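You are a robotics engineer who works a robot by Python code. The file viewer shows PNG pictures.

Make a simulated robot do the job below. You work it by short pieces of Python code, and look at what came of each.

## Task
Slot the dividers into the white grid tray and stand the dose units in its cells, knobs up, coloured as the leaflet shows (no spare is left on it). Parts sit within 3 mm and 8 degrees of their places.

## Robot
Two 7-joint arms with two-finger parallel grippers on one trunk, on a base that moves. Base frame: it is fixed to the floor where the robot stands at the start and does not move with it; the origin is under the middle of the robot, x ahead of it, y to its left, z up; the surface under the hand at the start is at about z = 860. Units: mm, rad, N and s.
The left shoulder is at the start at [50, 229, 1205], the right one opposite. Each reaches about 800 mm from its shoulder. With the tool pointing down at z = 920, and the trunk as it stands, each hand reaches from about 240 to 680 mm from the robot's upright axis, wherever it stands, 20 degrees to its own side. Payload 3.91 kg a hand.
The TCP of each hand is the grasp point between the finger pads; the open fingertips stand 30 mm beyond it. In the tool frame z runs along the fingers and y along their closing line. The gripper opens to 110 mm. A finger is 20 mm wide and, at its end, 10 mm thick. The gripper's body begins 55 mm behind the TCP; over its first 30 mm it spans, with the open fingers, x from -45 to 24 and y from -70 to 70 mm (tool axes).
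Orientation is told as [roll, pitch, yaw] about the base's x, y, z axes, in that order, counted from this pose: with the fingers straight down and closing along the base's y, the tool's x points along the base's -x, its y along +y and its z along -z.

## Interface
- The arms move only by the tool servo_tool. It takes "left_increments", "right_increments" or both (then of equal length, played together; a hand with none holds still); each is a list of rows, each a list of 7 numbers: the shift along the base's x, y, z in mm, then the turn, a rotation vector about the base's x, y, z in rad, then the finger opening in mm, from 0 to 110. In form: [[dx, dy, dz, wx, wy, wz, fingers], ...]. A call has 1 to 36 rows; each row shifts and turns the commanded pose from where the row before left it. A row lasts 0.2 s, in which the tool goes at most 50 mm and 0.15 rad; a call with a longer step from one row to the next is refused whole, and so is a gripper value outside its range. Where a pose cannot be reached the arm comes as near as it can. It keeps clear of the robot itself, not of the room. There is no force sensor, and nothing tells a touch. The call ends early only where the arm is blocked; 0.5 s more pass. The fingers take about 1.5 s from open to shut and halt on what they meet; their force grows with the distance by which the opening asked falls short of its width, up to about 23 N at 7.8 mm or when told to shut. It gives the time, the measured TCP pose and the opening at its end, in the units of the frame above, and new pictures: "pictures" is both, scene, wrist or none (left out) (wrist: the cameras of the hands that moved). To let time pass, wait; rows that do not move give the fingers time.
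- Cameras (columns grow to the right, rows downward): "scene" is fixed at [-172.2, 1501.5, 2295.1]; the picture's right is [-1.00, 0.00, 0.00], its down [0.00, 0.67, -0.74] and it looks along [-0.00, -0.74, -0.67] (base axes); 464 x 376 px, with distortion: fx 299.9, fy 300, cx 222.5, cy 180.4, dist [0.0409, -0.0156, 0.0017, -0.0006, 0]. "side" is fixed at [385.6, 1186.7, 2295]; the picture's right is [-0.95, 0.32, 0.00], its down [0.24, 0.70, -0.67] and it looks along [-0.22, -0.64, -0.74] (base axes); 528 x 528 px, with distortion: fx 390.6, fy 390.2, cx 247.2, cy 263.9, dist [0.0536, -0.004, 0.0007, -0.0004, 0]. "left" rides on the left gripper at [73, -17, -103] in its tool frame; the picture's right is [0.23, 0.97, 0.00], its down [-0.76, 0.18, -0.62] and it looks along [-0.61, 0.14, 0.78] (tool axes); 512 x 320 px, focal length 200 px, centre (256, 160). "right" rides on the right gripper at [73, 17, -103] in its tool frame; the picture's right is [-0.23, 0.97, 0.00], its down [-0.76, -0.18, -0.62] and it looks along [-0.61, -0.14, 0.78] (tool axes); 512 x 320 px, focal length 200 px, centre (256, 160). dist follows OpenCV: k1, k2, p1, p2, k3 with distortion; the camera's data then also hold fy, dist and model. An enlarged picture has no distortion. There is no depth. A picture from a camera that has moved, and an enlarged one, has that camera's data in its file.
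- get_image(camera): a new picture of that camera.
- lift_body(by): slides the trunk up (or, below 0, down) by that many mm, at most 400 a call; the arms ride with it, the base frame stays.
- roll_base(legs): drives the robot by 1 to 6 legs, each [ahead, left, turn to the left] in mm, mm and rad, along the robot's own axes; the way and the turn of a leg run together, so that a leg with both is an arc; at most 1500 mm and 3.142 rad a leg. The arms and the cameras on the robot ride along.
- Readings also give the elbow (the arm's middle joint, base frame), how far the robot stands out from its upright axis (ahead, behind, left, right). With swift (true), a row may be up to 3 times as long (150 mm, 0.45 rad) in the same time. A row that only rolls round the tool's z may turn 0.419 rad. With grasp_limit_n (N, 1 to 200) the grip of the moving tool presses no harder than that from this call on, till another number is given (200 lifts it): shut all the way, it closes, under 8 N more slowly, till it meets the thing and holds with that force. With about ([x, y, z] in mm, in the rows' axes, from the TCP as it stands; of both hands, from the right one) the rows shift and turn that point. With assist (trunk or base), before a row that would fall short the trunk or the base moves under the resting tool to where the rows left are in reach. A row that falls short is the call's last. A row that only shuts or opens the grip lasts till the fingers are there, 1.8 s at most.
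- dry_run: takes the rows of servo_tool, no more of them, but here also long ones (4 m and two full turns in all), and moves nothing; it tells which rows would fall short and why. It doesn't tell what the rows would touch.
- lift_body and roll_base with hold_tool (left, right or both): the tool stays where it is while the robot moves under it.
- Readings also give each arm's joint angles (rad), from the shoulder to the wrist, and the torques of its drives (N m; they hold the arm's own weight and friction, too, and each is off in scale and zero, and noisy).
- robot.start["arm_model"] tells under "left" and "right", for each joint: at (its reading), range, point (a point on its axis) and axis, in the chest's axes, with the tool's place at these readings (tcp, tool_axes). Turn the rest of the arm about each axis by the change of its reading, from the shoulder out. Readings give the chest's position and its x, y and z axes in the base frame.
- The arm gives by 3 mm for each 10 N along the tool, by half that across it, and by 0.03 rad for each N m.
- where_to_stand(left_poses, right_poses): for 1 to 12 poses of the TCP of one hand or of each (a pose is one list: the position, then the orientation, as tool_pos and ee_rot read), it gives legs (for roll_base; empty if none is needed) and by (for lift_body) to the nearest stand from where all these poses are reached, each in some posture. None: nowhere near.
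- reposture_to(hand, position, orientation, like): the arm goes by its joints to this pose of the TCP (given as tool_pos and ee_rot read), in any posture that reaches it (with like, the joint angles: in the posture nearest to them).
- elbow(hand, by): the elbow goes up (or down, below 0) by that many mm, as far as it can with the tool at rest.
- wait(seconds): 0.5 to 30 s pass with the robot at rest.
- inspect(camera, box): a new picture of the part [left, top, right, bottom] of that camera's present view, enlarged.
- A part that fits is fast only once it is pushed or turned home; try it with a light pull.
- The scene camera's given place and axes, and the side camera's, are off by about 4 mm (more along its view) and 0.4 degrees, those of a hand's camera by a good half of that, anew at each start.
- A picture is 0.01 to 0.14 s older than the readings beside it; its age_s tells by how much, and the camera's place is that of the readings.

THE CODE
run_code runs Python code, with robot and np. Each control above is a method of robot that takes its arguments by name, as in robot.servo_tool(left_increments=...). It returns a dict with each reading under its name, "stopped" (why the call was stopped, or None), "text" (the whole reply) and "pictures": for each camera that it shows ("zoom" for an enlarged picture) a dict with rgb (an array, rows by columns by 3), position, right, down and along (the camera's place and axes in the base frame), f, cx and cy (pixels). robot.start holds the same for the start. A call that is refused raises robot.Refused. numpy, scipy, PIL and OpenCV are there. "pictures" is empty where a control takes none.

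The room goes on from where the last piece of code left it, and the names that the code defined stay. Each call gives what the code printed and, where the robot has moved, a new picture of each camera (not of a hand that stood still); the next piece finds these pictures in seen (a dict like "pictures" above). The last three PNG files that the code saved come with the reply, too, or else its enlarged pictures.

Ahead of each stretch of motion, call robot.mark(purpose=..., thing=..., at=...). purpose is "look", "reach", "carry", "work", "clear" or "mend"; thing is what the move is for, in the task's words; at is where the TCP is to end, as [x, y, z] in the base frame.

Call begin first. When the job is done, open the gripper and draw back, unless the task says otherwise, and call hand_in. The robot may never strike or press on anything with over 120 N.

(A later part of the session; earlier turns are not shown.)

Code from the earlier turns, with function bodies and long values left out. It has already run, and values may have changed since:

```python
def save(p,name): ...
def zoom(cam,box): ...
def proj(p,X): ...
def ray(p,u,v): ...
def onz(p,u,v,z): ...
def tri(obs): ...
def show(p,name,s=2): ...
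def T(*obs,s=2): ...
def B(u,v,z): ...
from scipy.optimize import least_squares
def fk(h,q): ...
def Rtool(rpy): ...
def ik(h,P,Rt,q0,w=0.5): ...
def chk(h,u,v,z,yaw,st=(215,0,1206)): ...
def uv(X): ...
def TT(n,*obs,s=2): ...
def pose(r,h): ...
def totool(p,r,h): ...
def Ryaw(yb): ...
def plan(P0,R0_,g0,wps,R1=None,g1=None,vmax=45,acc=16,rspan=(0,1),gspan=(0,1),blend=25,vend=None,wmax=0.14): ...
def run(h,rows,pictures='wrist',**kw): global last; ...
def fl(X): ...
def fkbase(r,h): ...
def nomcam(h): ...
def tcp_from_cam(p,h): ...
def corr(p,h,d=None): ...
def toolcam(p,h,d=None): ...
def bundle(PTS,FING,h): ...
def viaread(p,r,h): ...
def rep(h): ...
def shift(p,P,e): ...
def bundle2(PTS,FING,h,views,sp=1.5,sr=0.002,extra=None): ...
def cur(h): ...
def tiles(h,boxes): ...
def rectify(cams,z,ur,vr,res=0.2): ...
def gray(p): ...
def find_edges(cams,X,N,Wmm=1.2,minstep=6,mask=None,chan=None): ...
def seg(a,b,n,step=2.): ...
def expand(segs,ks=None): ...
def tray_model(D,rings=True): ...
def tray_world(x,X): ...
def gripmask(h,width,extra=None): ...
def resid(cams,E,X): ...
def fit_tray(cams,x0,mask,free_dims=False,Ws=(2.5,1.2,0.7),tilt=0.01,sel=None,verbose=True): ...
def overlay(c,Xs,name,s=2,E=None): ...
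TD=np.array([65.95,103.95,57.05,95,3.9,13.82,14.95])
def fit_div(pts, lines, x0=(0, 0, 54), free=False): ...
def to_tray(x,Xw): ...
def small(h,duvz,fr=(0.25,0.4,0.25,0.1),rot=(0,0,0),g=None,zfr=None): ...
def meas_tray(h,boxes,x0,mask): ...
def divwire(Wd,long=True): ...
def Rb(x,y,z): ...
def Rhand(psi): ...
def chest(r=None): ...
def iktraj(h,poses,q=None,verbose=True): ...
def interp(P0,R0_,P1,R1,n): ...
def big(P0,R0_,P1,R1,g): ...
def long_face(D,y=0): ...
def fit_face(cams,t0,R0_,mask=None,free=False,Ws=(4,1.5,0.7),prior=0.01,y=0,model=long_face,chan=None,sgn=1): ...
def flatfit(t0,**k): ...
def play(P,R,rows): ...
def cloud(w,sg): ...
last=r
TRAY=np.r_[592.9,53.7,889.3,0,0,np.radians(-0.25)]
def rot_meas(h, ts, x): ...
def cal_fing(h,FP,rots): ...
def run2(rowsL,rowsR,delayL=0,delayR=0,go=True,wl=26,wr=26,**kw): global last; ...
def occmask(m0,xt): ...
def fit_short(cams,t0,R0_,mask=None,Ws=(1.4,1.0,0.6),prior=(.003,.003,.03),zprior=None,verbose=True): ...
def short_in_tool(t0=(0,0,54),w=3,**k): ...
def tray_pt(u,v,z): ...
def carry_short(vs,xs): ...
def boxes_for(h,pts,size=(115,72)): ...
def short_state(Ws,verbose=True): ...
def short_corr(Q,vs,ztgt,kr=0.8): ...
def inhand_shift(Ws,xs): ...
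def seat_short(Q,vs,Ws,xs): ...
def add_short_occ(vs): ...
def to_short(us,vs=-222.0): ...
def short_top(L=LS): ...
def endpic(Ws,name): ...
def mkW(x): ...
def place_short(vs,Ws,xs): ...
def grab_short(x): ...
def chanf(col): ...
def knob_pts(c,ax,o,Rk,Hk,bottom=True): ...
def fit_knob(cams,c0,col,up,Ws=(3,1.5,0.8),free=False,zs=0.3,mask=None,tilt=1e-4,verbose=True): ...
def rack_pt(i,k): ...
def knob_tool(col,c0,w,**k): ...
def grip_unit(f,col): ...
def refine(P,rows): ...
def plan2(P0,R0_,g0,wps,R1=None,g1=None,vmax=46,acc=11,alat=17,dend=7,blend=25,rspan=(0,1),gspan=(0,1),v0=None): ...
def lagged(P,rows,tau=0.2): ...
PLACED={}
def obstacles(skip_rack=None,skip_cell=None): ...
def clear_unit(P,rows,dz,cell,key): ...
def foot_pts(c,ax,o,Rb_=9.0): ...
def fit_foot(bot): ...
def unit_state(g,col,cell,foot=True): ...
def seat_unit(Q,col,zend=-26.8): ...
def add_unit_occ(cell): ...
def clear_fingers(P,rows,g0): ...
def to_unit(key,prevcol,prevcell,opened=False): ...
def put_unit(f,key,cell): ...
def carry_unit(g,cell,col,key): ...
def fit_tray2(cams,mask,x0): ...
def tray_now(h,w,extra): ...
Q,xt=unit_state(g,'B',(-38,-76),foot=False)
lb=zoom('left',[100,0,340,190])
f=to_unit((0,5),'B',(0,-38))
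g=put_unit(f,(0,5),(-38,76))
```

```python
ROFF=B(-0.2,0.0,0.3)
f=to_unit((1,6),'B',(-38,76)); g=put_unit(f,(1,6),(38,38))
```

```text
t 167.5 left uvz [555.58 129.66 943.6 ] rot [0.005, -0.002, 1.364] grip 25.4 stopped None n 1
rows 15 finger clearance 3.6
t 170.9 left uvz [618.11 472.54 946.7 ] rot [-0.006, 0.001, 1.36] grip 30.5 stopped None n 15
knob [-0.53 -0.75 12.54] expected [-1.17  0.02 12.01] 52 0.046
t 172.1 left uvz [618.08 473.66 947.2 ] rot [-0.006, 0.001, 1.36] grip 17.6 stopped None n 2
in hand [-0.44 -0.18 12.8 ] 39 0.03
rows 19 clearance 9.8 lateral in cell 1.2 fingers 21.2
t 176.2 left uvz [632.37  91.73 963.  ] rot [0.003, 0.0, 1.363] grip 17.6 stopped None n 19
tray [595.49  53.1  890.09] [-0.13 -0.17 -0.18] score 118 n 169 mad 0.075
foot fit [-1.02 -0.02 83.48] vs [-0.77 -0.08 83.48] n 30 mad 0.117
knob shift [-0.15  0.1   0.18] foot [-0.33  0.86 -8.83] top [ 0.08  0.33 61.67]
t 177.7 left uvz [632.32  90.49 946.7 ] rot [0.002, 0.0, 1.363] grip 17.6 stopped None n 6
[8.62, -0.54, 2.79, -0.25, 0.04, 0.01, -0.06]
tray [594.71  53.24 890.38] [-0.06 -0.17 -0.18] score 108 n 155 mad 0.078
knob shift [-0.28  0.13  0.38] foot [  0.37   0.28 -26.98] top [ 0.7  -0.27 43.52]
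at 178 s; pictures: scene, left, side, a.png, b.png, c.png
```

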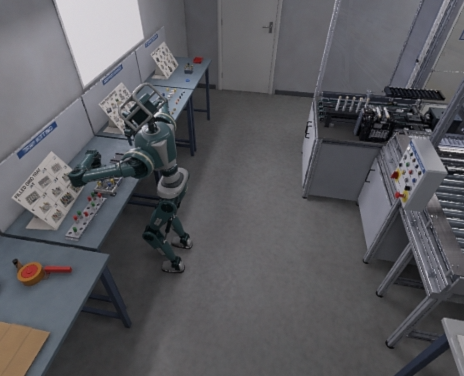

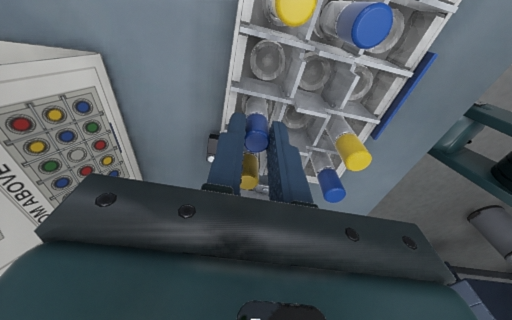

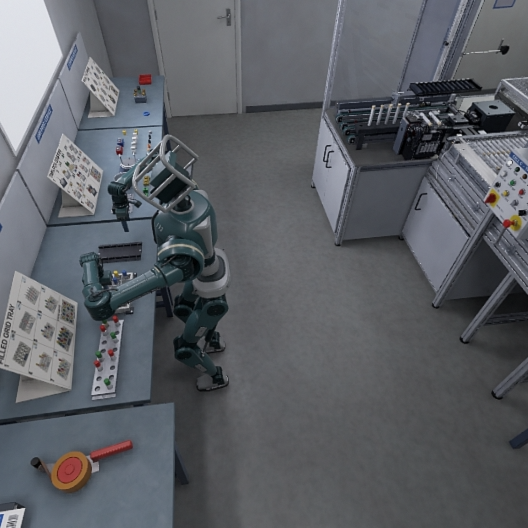

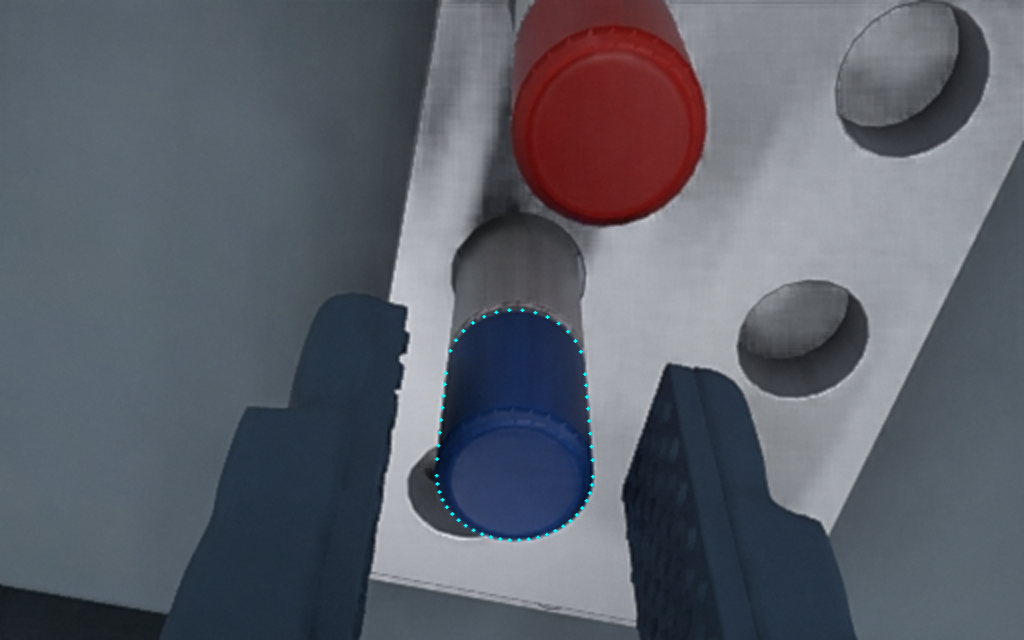

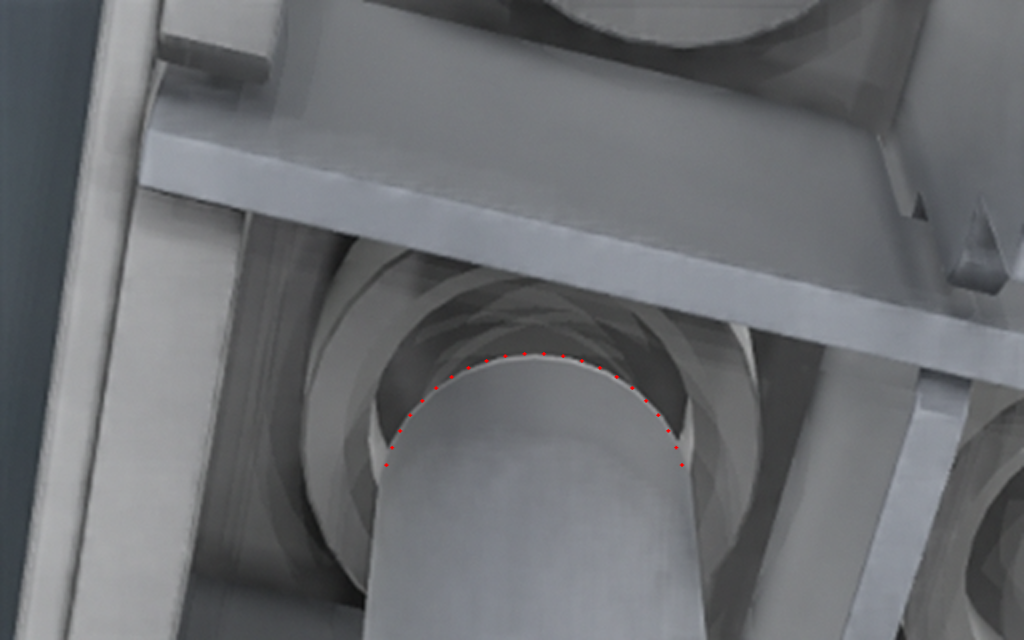

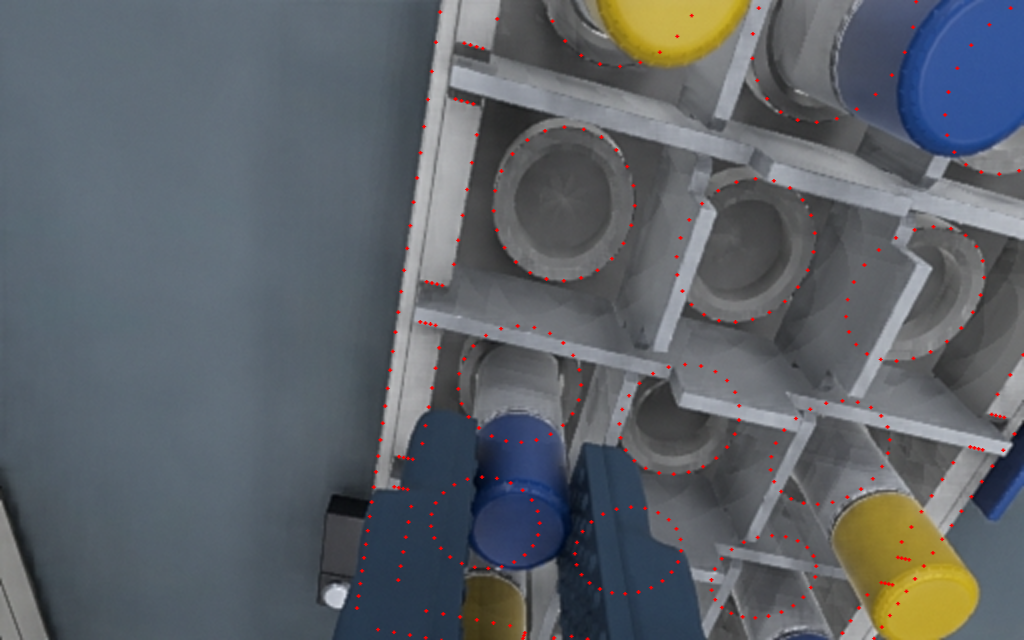

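```python
ROFF=B(0,0.4,0.3)
f=to_unit((1,0),'B',(38,38)); g=put_unit(f,(1,0),(38,0))
```

```text
t 178.3 left uvz [632.16  90.77 944.2 ] rot [0.002, -0.002, 1.363] grip 25.4 stopped None n 1
rows 11 finger clearance 3.7
t 180.9 left uvz [618.3  233.39 949.  ] rot [0.0, 0.003, 1.363] grip 31.5 stopped None n 11
knob [-1.37 -0.34 14.18] expected [ 0.16  0.71 14.62] 50 0.03
t 181.9 left uvz [618.18 233.47 948.9 ] rot [0.0, 0.003, 1.363] grip 17.4 stopped None n 1
in hand [-1.45 -0.03 14.11] 39 0.069
rows 14 clearance 10.2 lateral in cell 2.2 fingers 17.5
t 185.2 left uvz [632.87  51.   965.2 ] rot [-0.001, -0.003, 1.363] grip 17.4 stopped None n 14
tray [594.79  51.89 889.89] [-0.03 -0.06 -0.16] score 101 n 149 mad 0.073
foot fit [-1.67 -0.45 84.42] vs [-1.58 -0.08 84.42] n 30 mad 0.133
knob shift [ 0.05 -0.05 -0.19] foot [ 0.24 -0.34 -9.29] top [-0.01 -0.7  61.22]
t 186.6 left uvz [631.61  52.17 945.4 ] rot [0.001, -0.003, 1.363] grip 17.4 stopped None n 6
[9.93, 0.02, 3.52, -0.17, 0.2, 0.14, -0.06]
tray [593.8   52.33 890.49] [-0.16 -0.05 -0.31] score 93 n 138 mad 0.075
knob shift [-0.04 -0.04 -0.02] foot [ -0.13   0.25 -27.76] top [-0.32 -0.15 42.74]
at 187 s; pictures: scene, left, side, a.png, b.png, c.png
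```

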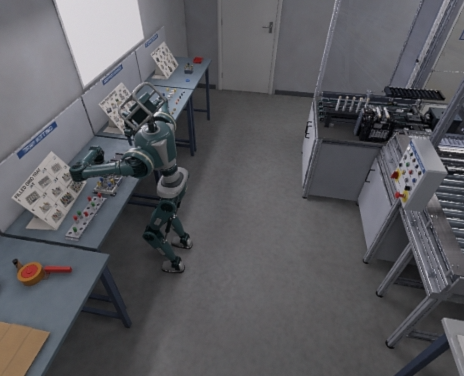

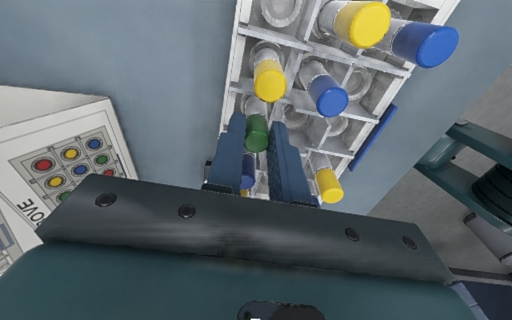

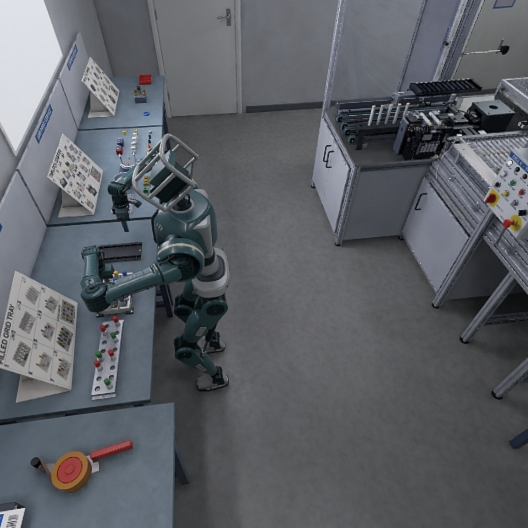

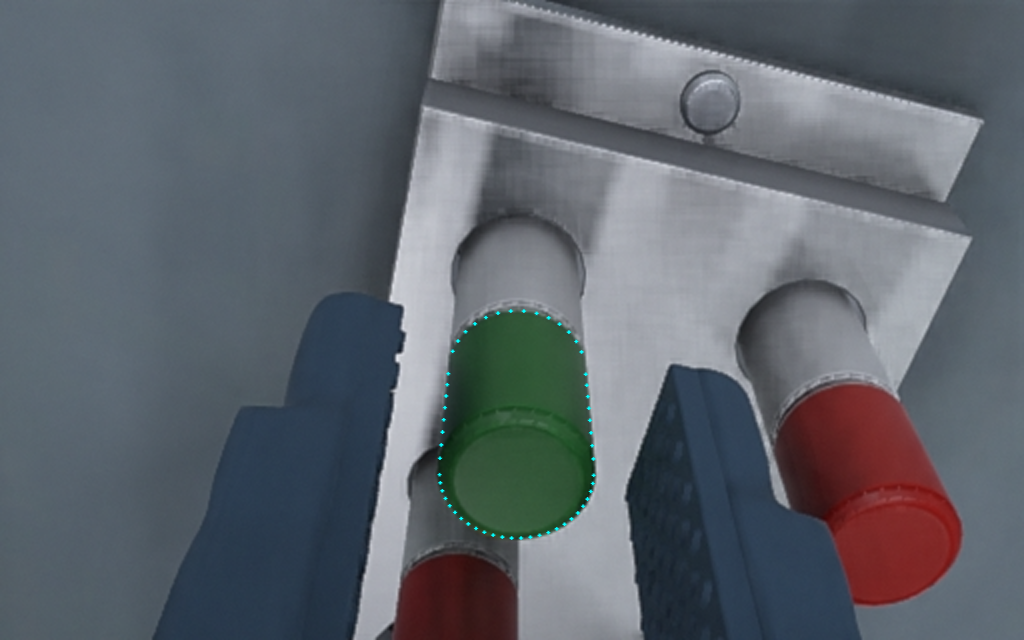

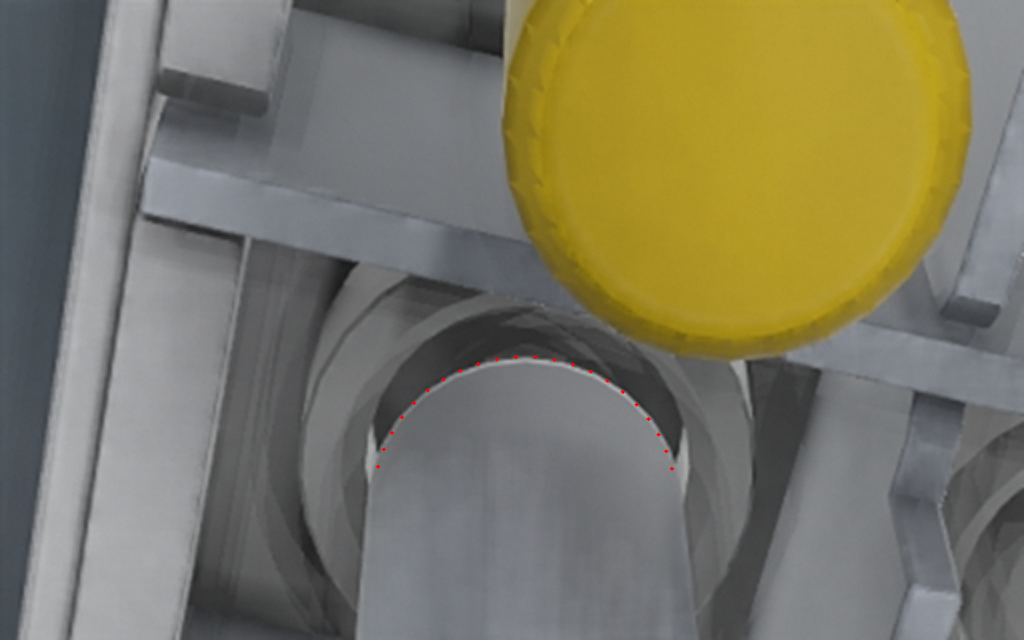

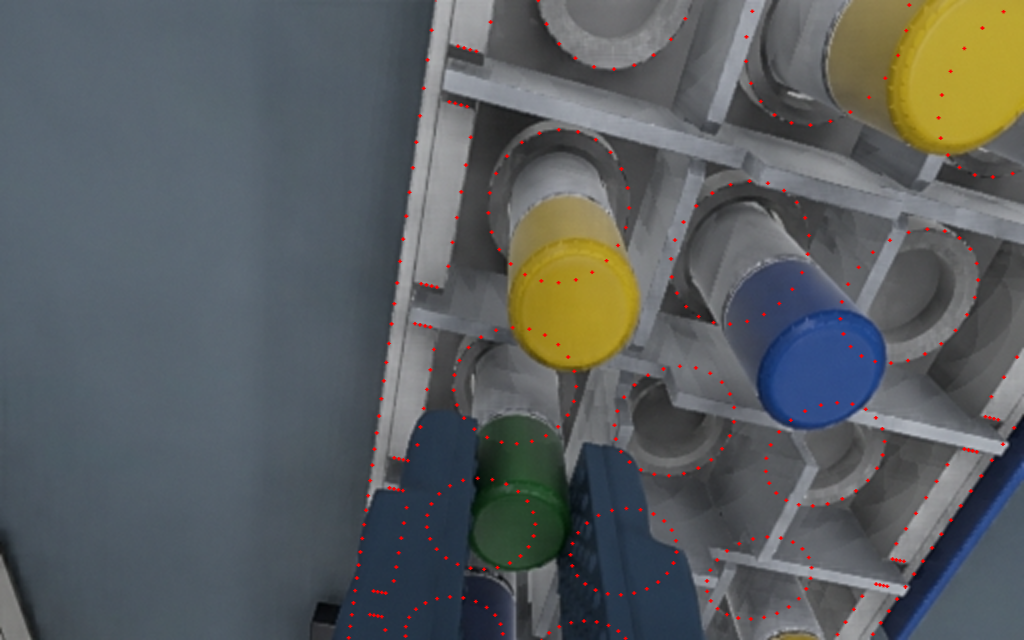

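```python
f=to_unit((0,2),'G',(38,0)); g=put_unit(f,(0,2),(-38,-38))
```

```text
t 187.1 left uvz [631.73  51.07 944.5 ] rot [0.001, -0.003, 1.363] grip 25.5 stopped None n 1
rows 13 finger clearance 3.5
t 190.1 left uvz [570.32 311.44 946.3 ] rot [-0.004, 0.002, 1.363] grip 30.5 stopped None n 13
knob [-1.71 -0.77 13.55] expected [-1.61 -0.13 12.4 ] 50 0.053
t 191.5 left uvz [572.35 314.   947.9 ] rot [-0.004, 0.002, 1.363] grip 17.7 stopped None n 2
in hand [-0.2   0.05 13.56] 38 0.067
rows 17 clearance 16.3 lateral in cell 1.3 fingers 7.9
t 195.3 left uvz [556.08  15.33 966.5 ] rot [0.004, 0.0, 1.362] grip 17.7 stopped None n 17
tray [594.1   52.75 889.26] [-0.1   0.17 -0.24] score 102 n 152 mad 0.066
foot fit [-0.47  0.81 84.18] vs [-0.43  0.07 84.18] n 32 mad 0.151
knob shift [-0.02  0.03  0.12] foot [-1.32  0.04 -8.26] top [-0.54 -0.26 62.24]
t 196.8 left uvz [556.84  14.57 946.6 ] rot [0.004, 0.0, 1.362] grip 17.7 stopped None n 6
[8.9, 0.04, 3.0, 0.0, 0.06, 0.06, -0.03]
tray [594.39  53.41 889.52] [-0.06  0.17 -0.2 ] score 94 n 137 mad 0.064
knob shift [-0.29  0.11  0.61] foot [  0.01   0.54 -28.1 ] top [ 0.78  0.22 42.4 ]
at 197 s; pictures: scene, left, side, a.png, b.png, c.png
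```

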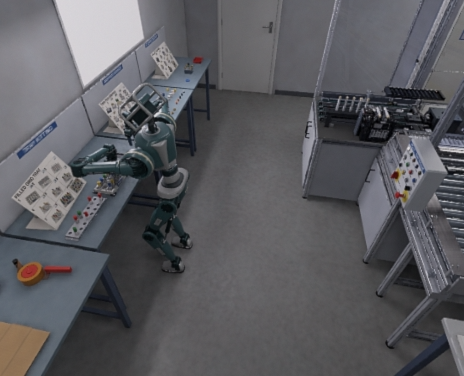

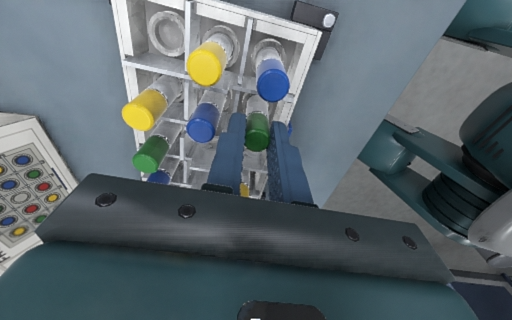

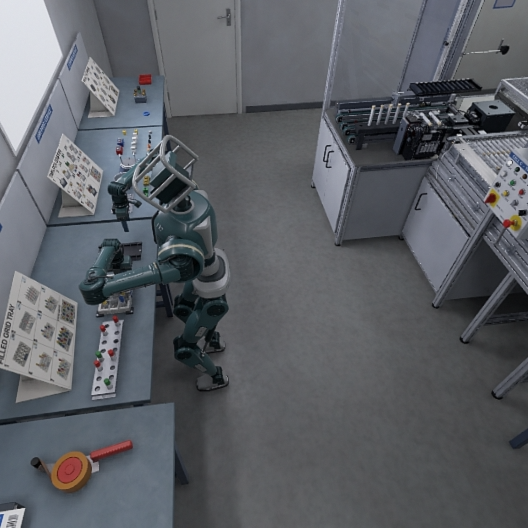

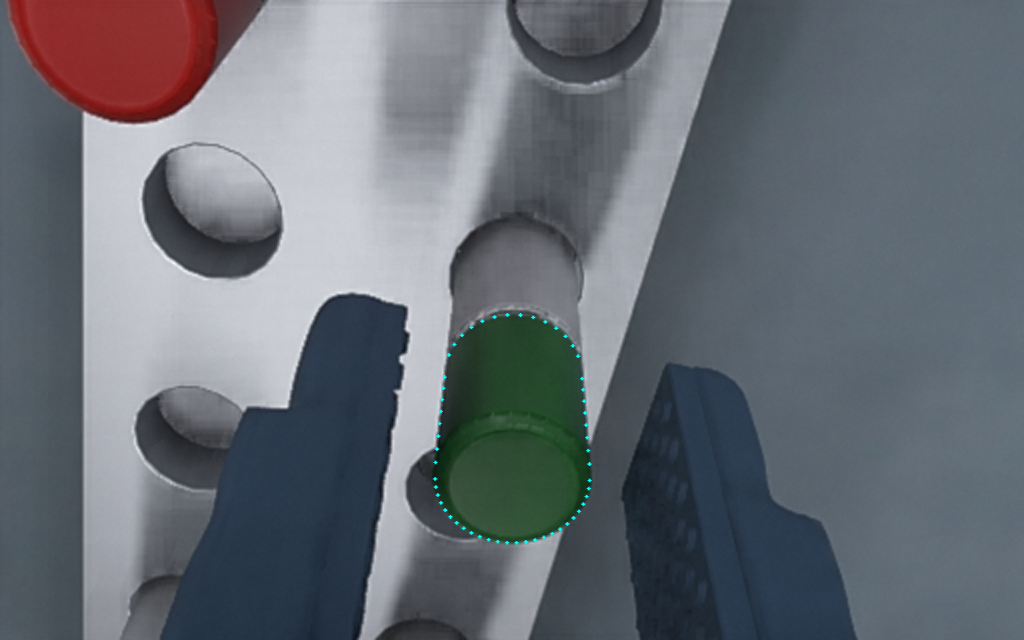

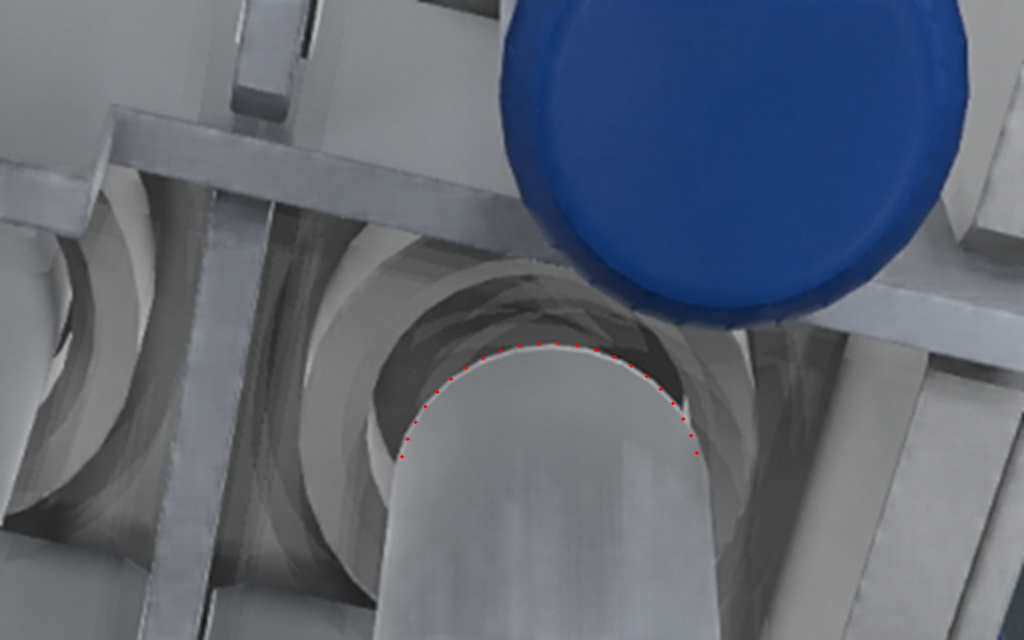

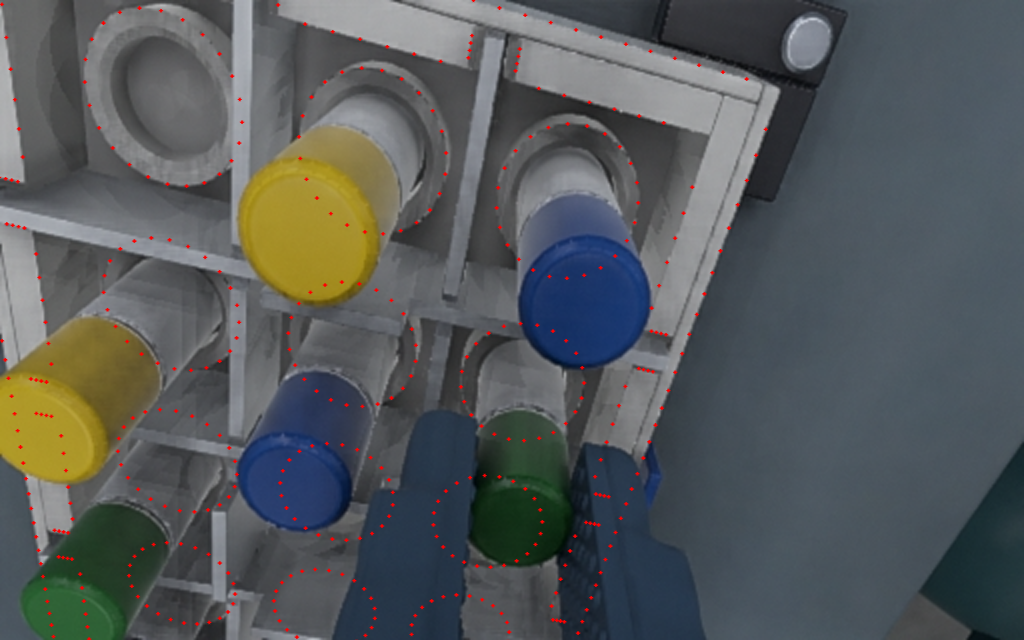

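```python
f=to_unit((1,4),'G',(-38,-38)); g=put_unit(f,(1,4),(0,76))
```

```text
t 197.4 left uvz [557.25  15.57 944.5 ] rot [0.004, -0.001, 1.362] grip 25.5 stopped None n 1
rows 16 finger clearance 3.6
t 201.2 left uvz [618.82 392.96 946.9 ] rot [0.005, -0.003, 1.372] grip 31.0 stopped None n 16
knob [-0.66  0.35 12.31] expected [ 0.46  1.18 12.3 ] 50 0.05
t 202.2 left uvz [618.84 392.86 947.1 ] rot [0.003, -0.003, 1.372] grip 17.4 stopped None n 1
in hand [-0.67  0.01 12.57] 38 0.044
rows 16 clearance 17.4 lateral in cell 1.3 fingers 7.9
t 205.7 left uvz [594.21 128.92 963.7 ] rot [-0.005, -0.006, 1.363] grip 17.4 stopped None n 16
tray [593.69  52.67 889.7 ] [-0.03  0.1  -0.19] score 89 n 136 mad 0.07
foot fit [-1.24  0.06 83.18] vs [-0.76 -0.   83.18] n 22 mad 0.047
knob shift [-0.08 -0.01  0.11] foot [-0.1  -0.04 -8.31] top [-0.45 -0.85 62.19]
t 207.2 left uvz [594.81 127.51 945.3 ] rot [-0.005, -0.006, 1.363] grip 17.4 stopped None n 6
[8.26, -0.53, 2.95, 0.02, 0.08, 0.06, -0.04]
tray [594.07  53.13 890.31] [-0.03  0.05 -0.26] score 82 n 126 mad 0.082
knob shift [-0.12  0.01  0.13] foot [  0.12   0.3  -27.14] top [-0.37 -0.55 43.35]
at 207 s; pictures: scene, left, side, a.png, b.png, c.png
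```

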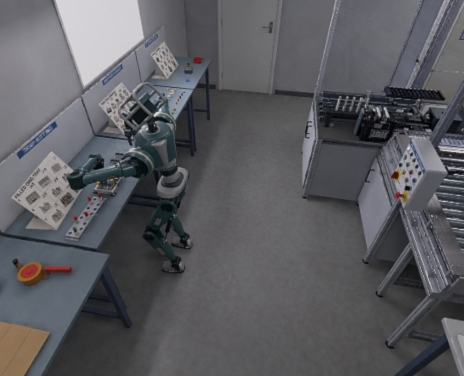

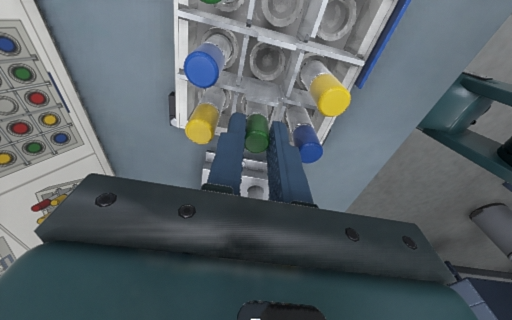

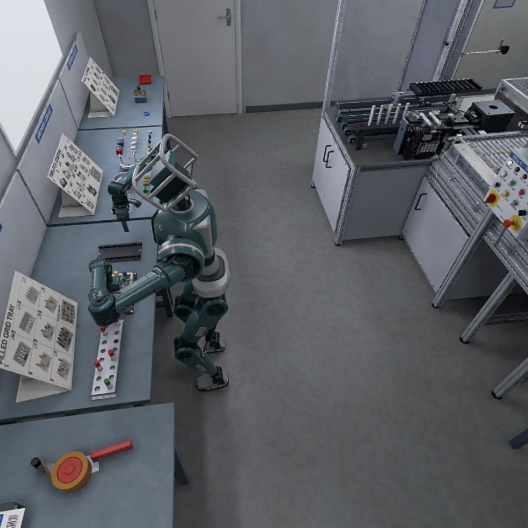

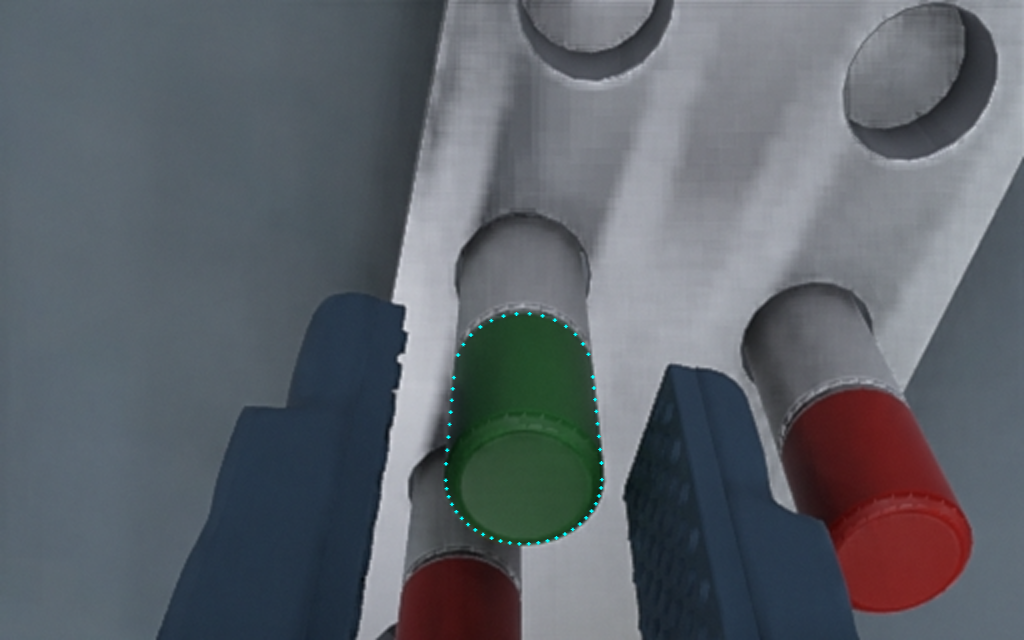

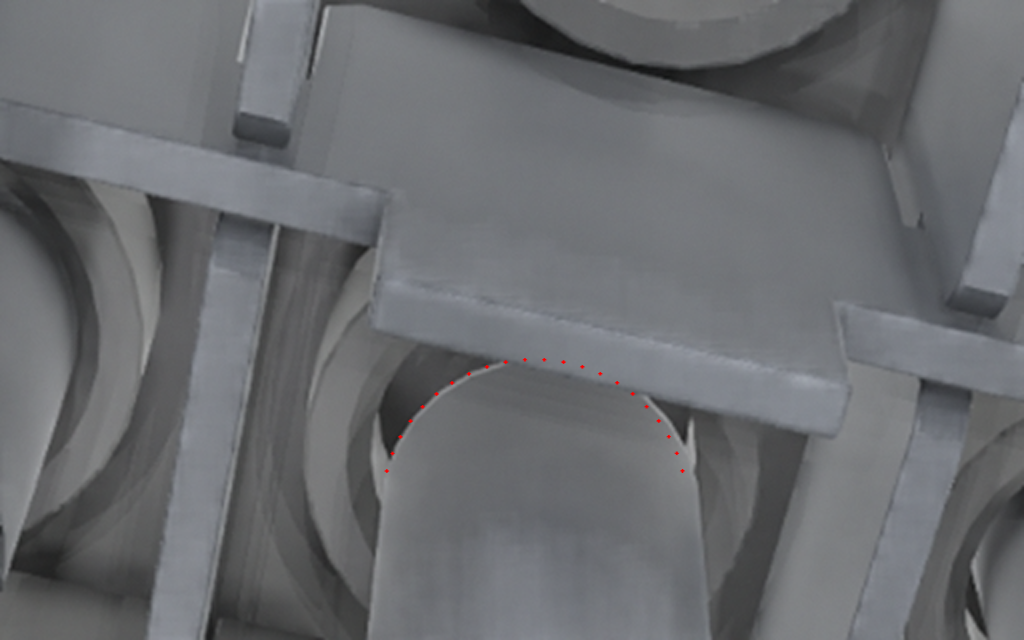

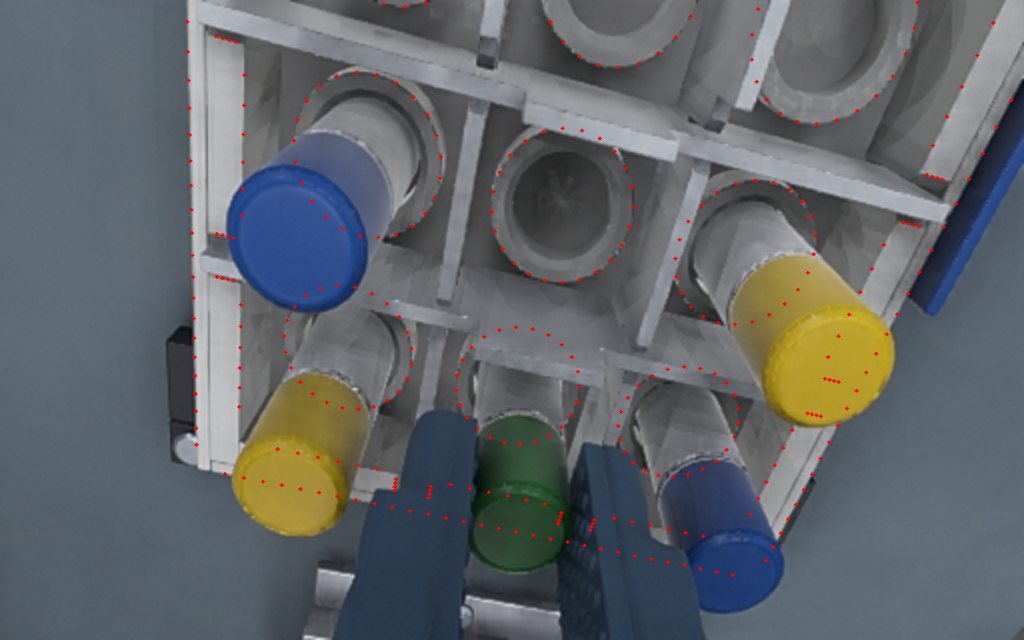

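```python
ROFF=B(0,1.0,0)
f=to_unit((0,0),'G',(0,76)); g=put_unit(f,(0,0),(-38,0))
```

```text
t 207.8 left uvz [594.63 128.39 944.5 ] rot [-0.005, -0.006, 1.364] grip 25.7 stopped None n 1
rows 10 finger clearance 3.6
t 210.1 left uvz [570.62 233.41 946.1 ] rot [0.003, 0.0, 1.364] grip 31.6 stopped None n 10
knob [-0.55 -0.99 13.05] expected [-0.25 -0.29 11.14] 56 0.043
t 211.1 left uvz [572.13 233.51 946.9 ] rot [0.003, 0.0, 1.364] grip 17.6 stopped None n 2
in hand [-0.19 -0.06 11.94] 39 0.049
rows 14 clearance 9.3 lateral in cell 1.4 fingers 19.2
t 214.3 left uvz [554.11  51.78 963.6 ] rot [0.003, 0.001, 1.364] grip 17.6 stopped None n 14
tray [595.07  53.65 889.06] [-0.05  0.08 -0.15] score 64 n 107 mad 0.093
foot fit [-0.71  0.3  82.99] vs [-0.54  0.05 82.99] n 32 mad 0.151
knob shift [-0.26  0.11  0.55] foot [-0.87  0.29 -8.99] top [-0.67  0.16 61.51]
t 215.9 left uvz [556.31  53.96 944.3 ] rot [0.001, 0.0, 1.364] grip 17.6 stopped None n 6
[8.78, -0.3, 2.94, -0.02, 0.14, 0.13, -0.04]
tray [594.11  53.31 888.84] [ 0.04  0.17 -0.17] score 49 n 80 mad 0.085
knob shift [-0.32  0.11  0.63] foot [  0.27   0.23 -27.57] top [ 0.43  0.08 42.94]
at 216 s; pictures: scene, left, side, a.png, b.png, c.png
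```

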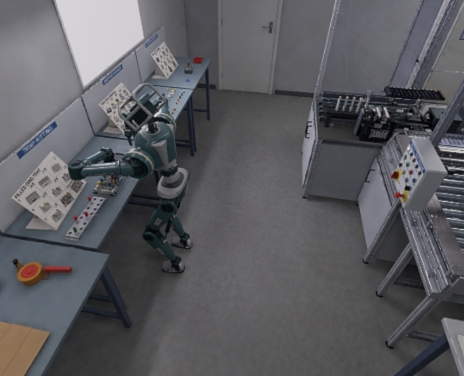

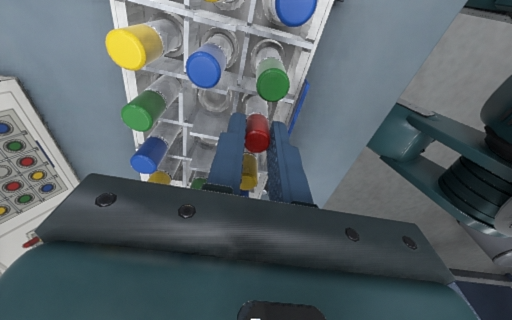

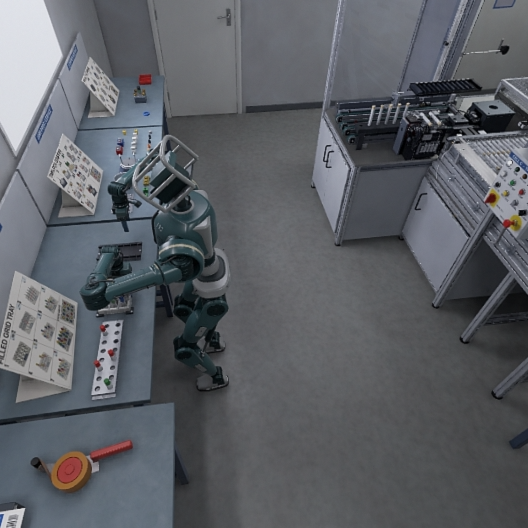

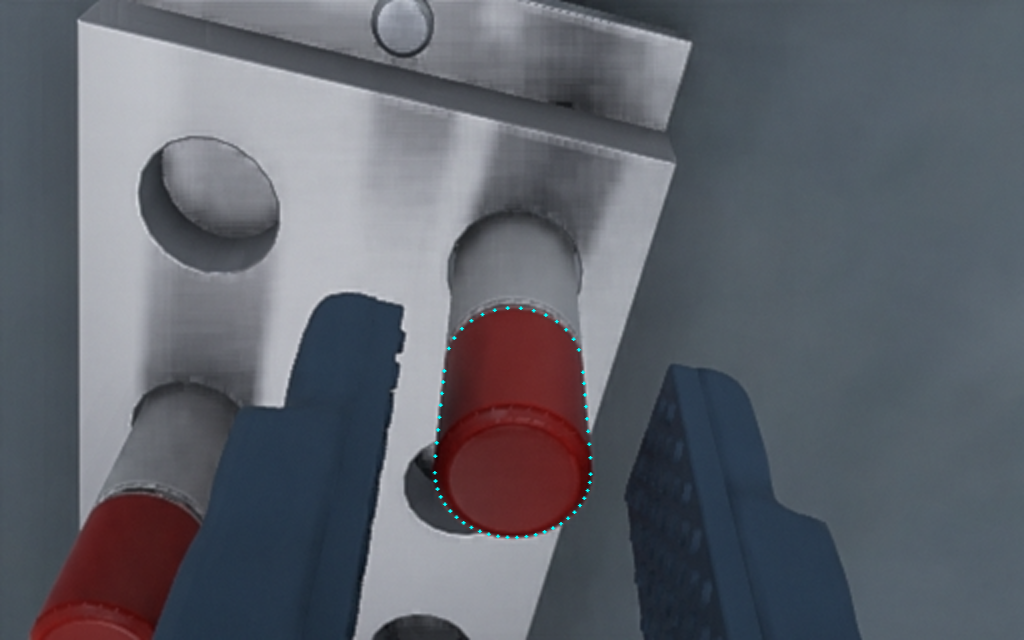

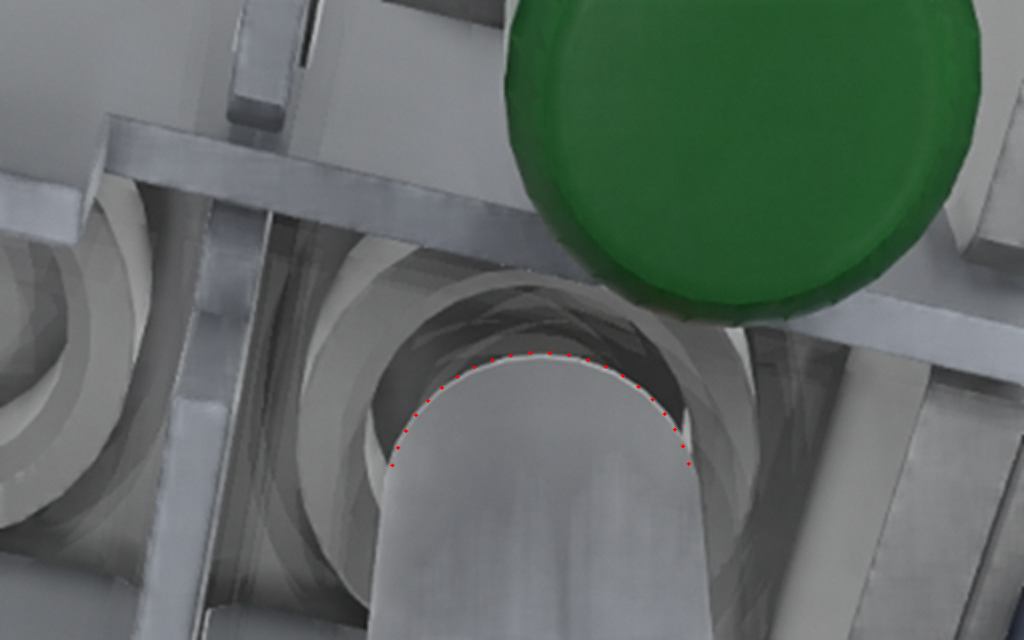

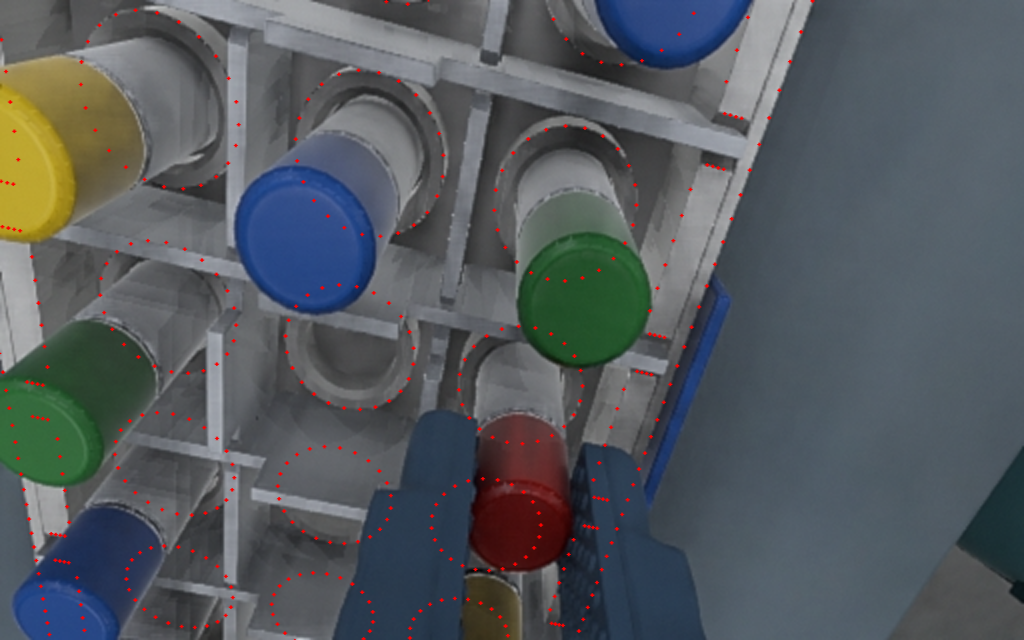

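```python
ROFF=B(0,0.4,0)
f=to_unit((0,4),'R',(-38,0)); g=put_unit(f,(0,4),(0,38))
```

```text
t 216.5 left uvz [556.1   52.49 942.6 ] rot [0.001, 0.0, 1.364] grip 25.3 stopped None n 1
rows 15 finger clearance 3.8
t 219.8 left uvz [572.45 394.57 948.4 ] rot [0.004, -0.005, 1.362] grip 30.6 stopped None n 15
knob [ 0.83 -0.12 14.29] expected [ 1.11  0.08 14.38] 54 0.045
t 220.8 left uvz [572.59 394.39 948.4 ] rot [0.004, -0.005, 1.362] grip 17.6 stopped None n 1
in hand [ 0.62 -0.13 13.89] 39 0.036
rows 17 clearance 8.6 lateral in cell 2.4 fingers 8.0
t 224.5 left uvz [595.42  91.7  965.7 ] rot [0.004, -0.005, 1.362] grip 17.6 stopped None n 17
tray [594.48  52.57 889.65] [ 0.01  0.01 -0.17] score 79 n 125 mad 0.076
foot fit [ 0.59 -0.04 84.37] vs [ 0.76 -0.1  84.37] n 24 mad 0.198
knob shift [-0.02  0.03 -0.02] foot [ 0.8  -0.24 -8.36] top [ 0.94 -0.48 62.14]
t 225.9 left uvz [593.07  92.24 946.4 ] rot [0.002, -0.005, 1.362] grip 17.6 stopped None n 6
[8.08, -0.69, 2.44, -0.29, 0.04, 0.02, 0.01]
tray [593.76  52.48 888.42] [-0.    0.1  -0.05] score 68 n 104 mad 0.068
knob shift [-0.08  0.06  0.06] foot [ -0.56   0.22 -26.76] top [-0.6   0.09 43.75]
at 226 s; pictures: scene, left, side, a.png, b.png, c.png
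```

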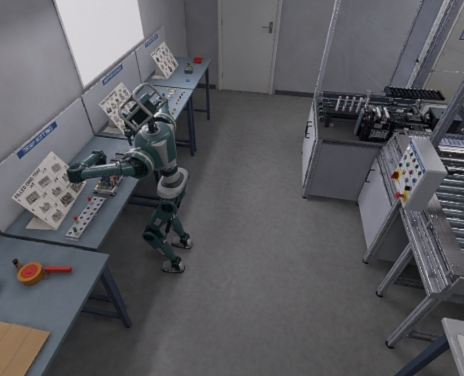

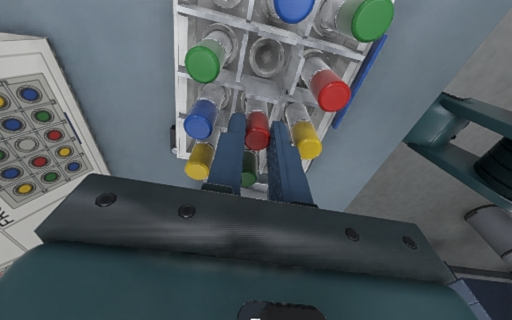

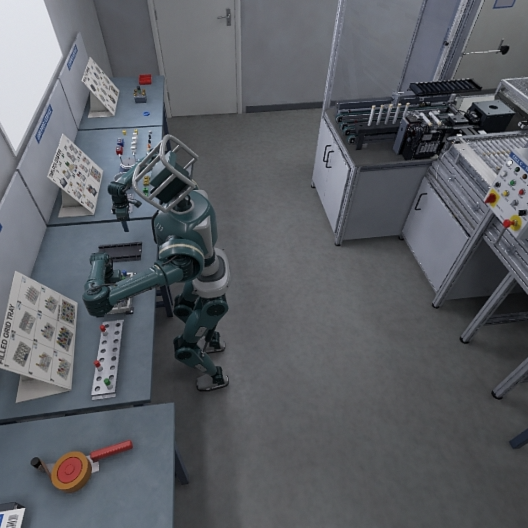

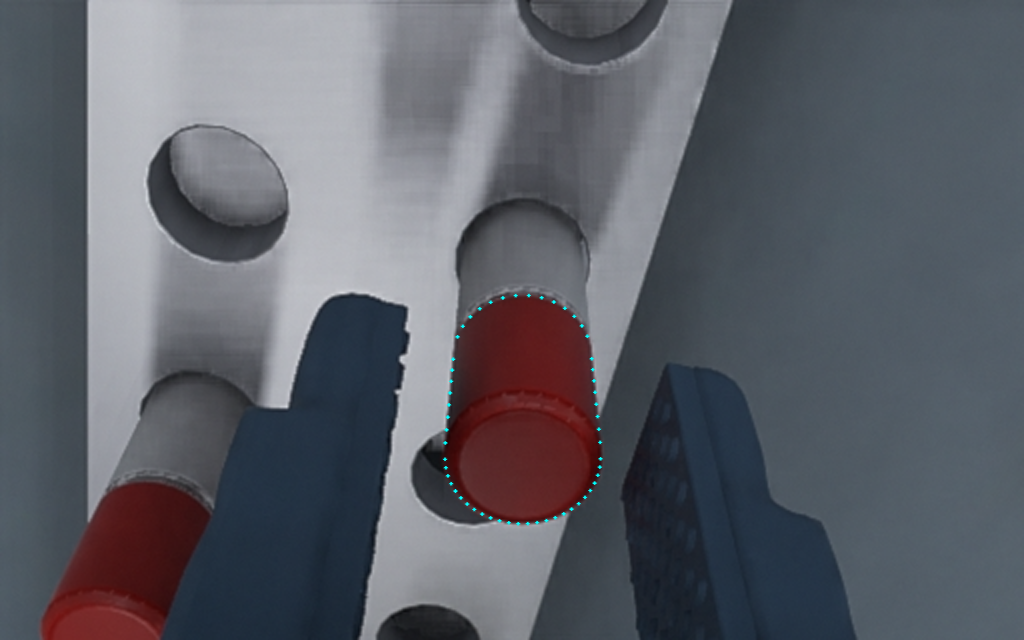

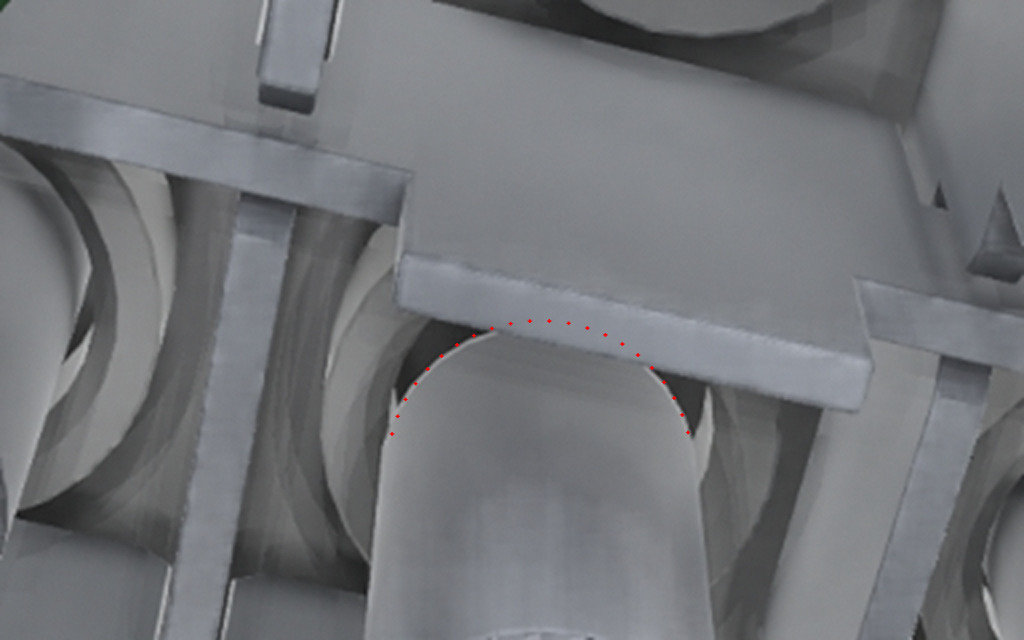

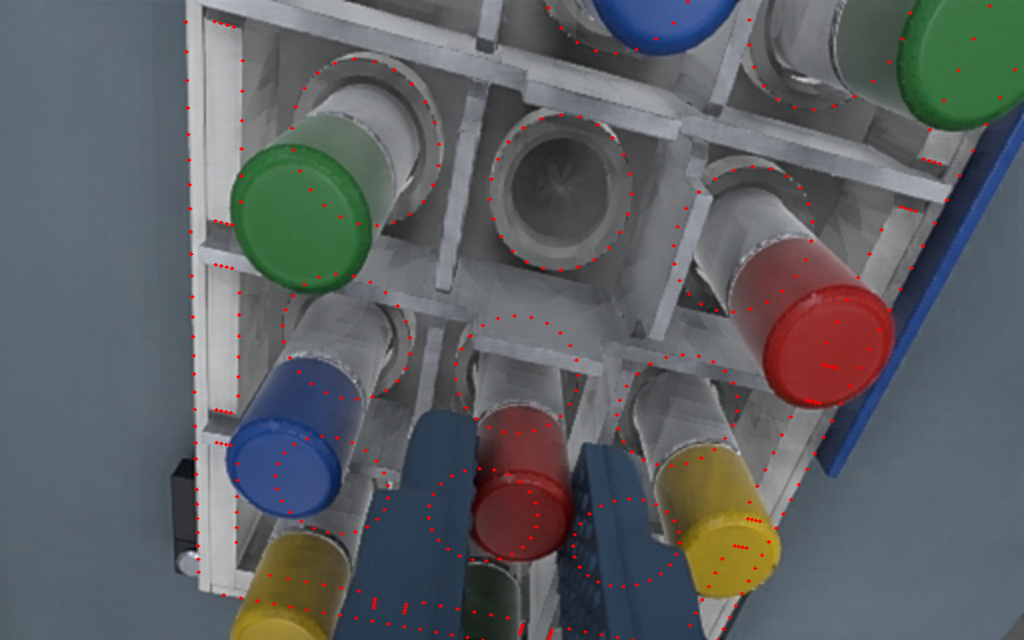

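```python
f=to_unit((1,1),'R',(0,38)); g=put_unit(f,(1,1),(38,-76))
```

```text
t 226.7 left uvz [593.95  92.42 945.3 ] rot [0.002, -0.005, 1.361] grip 25.8 stopped None n 1
rows 12 finger clearance 3.7
t 229.5 left uvz [616.72 273.9  946.8 ] rot [0.002, -0.003, 1.362] grip 30.6 stopped None n 12
knob [ 0.3  -0.38 12.42] expected [ 0.6   0.27 12.21] 54 0.032
t 230.4 left uvz [617.37 274.24 948.3 ] rot [0.002, -0.003, 1.362] grip 17.3 stopped None n 1
in hand [-0.01 -0.09 12.34] 39 0.028
rows 17 clearance 9.4 lateral in cell 1.6 fingers 9.8
t 234.1 left uvz [631.57 -21.24 962.4 ] rot [0.002, 0.003, 1.362] grip 17.3 stopped None n 17
tray [593.59  50.99 888.31] [-0.04 -0.04 -0.2 ] score 79 n 103 mad 0.037
foot fit [-0.39 -0.37 82.88] vs [-0.08 -0.11 82.88] n 32 mad 0.157
knob shift [-0.05 -0.03  0.03] foot [ 0.79  0.49 -9.45] top [ 0.73  0.52 61.06]
t 235.5 left uvz [630.64 -22.66 945.7 ] rot [0.0, 0.003, 1.362] grip 17.3 stopped None n 6
[9.71, -0.21, 3.05, -0.53, 0.2, 0.03, -0.11]
tray [593.89  52.7  890.23] [ 0.01 -0.03 -0.29] score 67 n 85 mad 0.045
knob shift [-0.05 -0.06  0.01] foot [ -0.04  -0.14 -27.  ] top [-0.21 -0.24 43.51]
at 236 s; pictures: scene, left, side, a.png, b.png, c.png
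```

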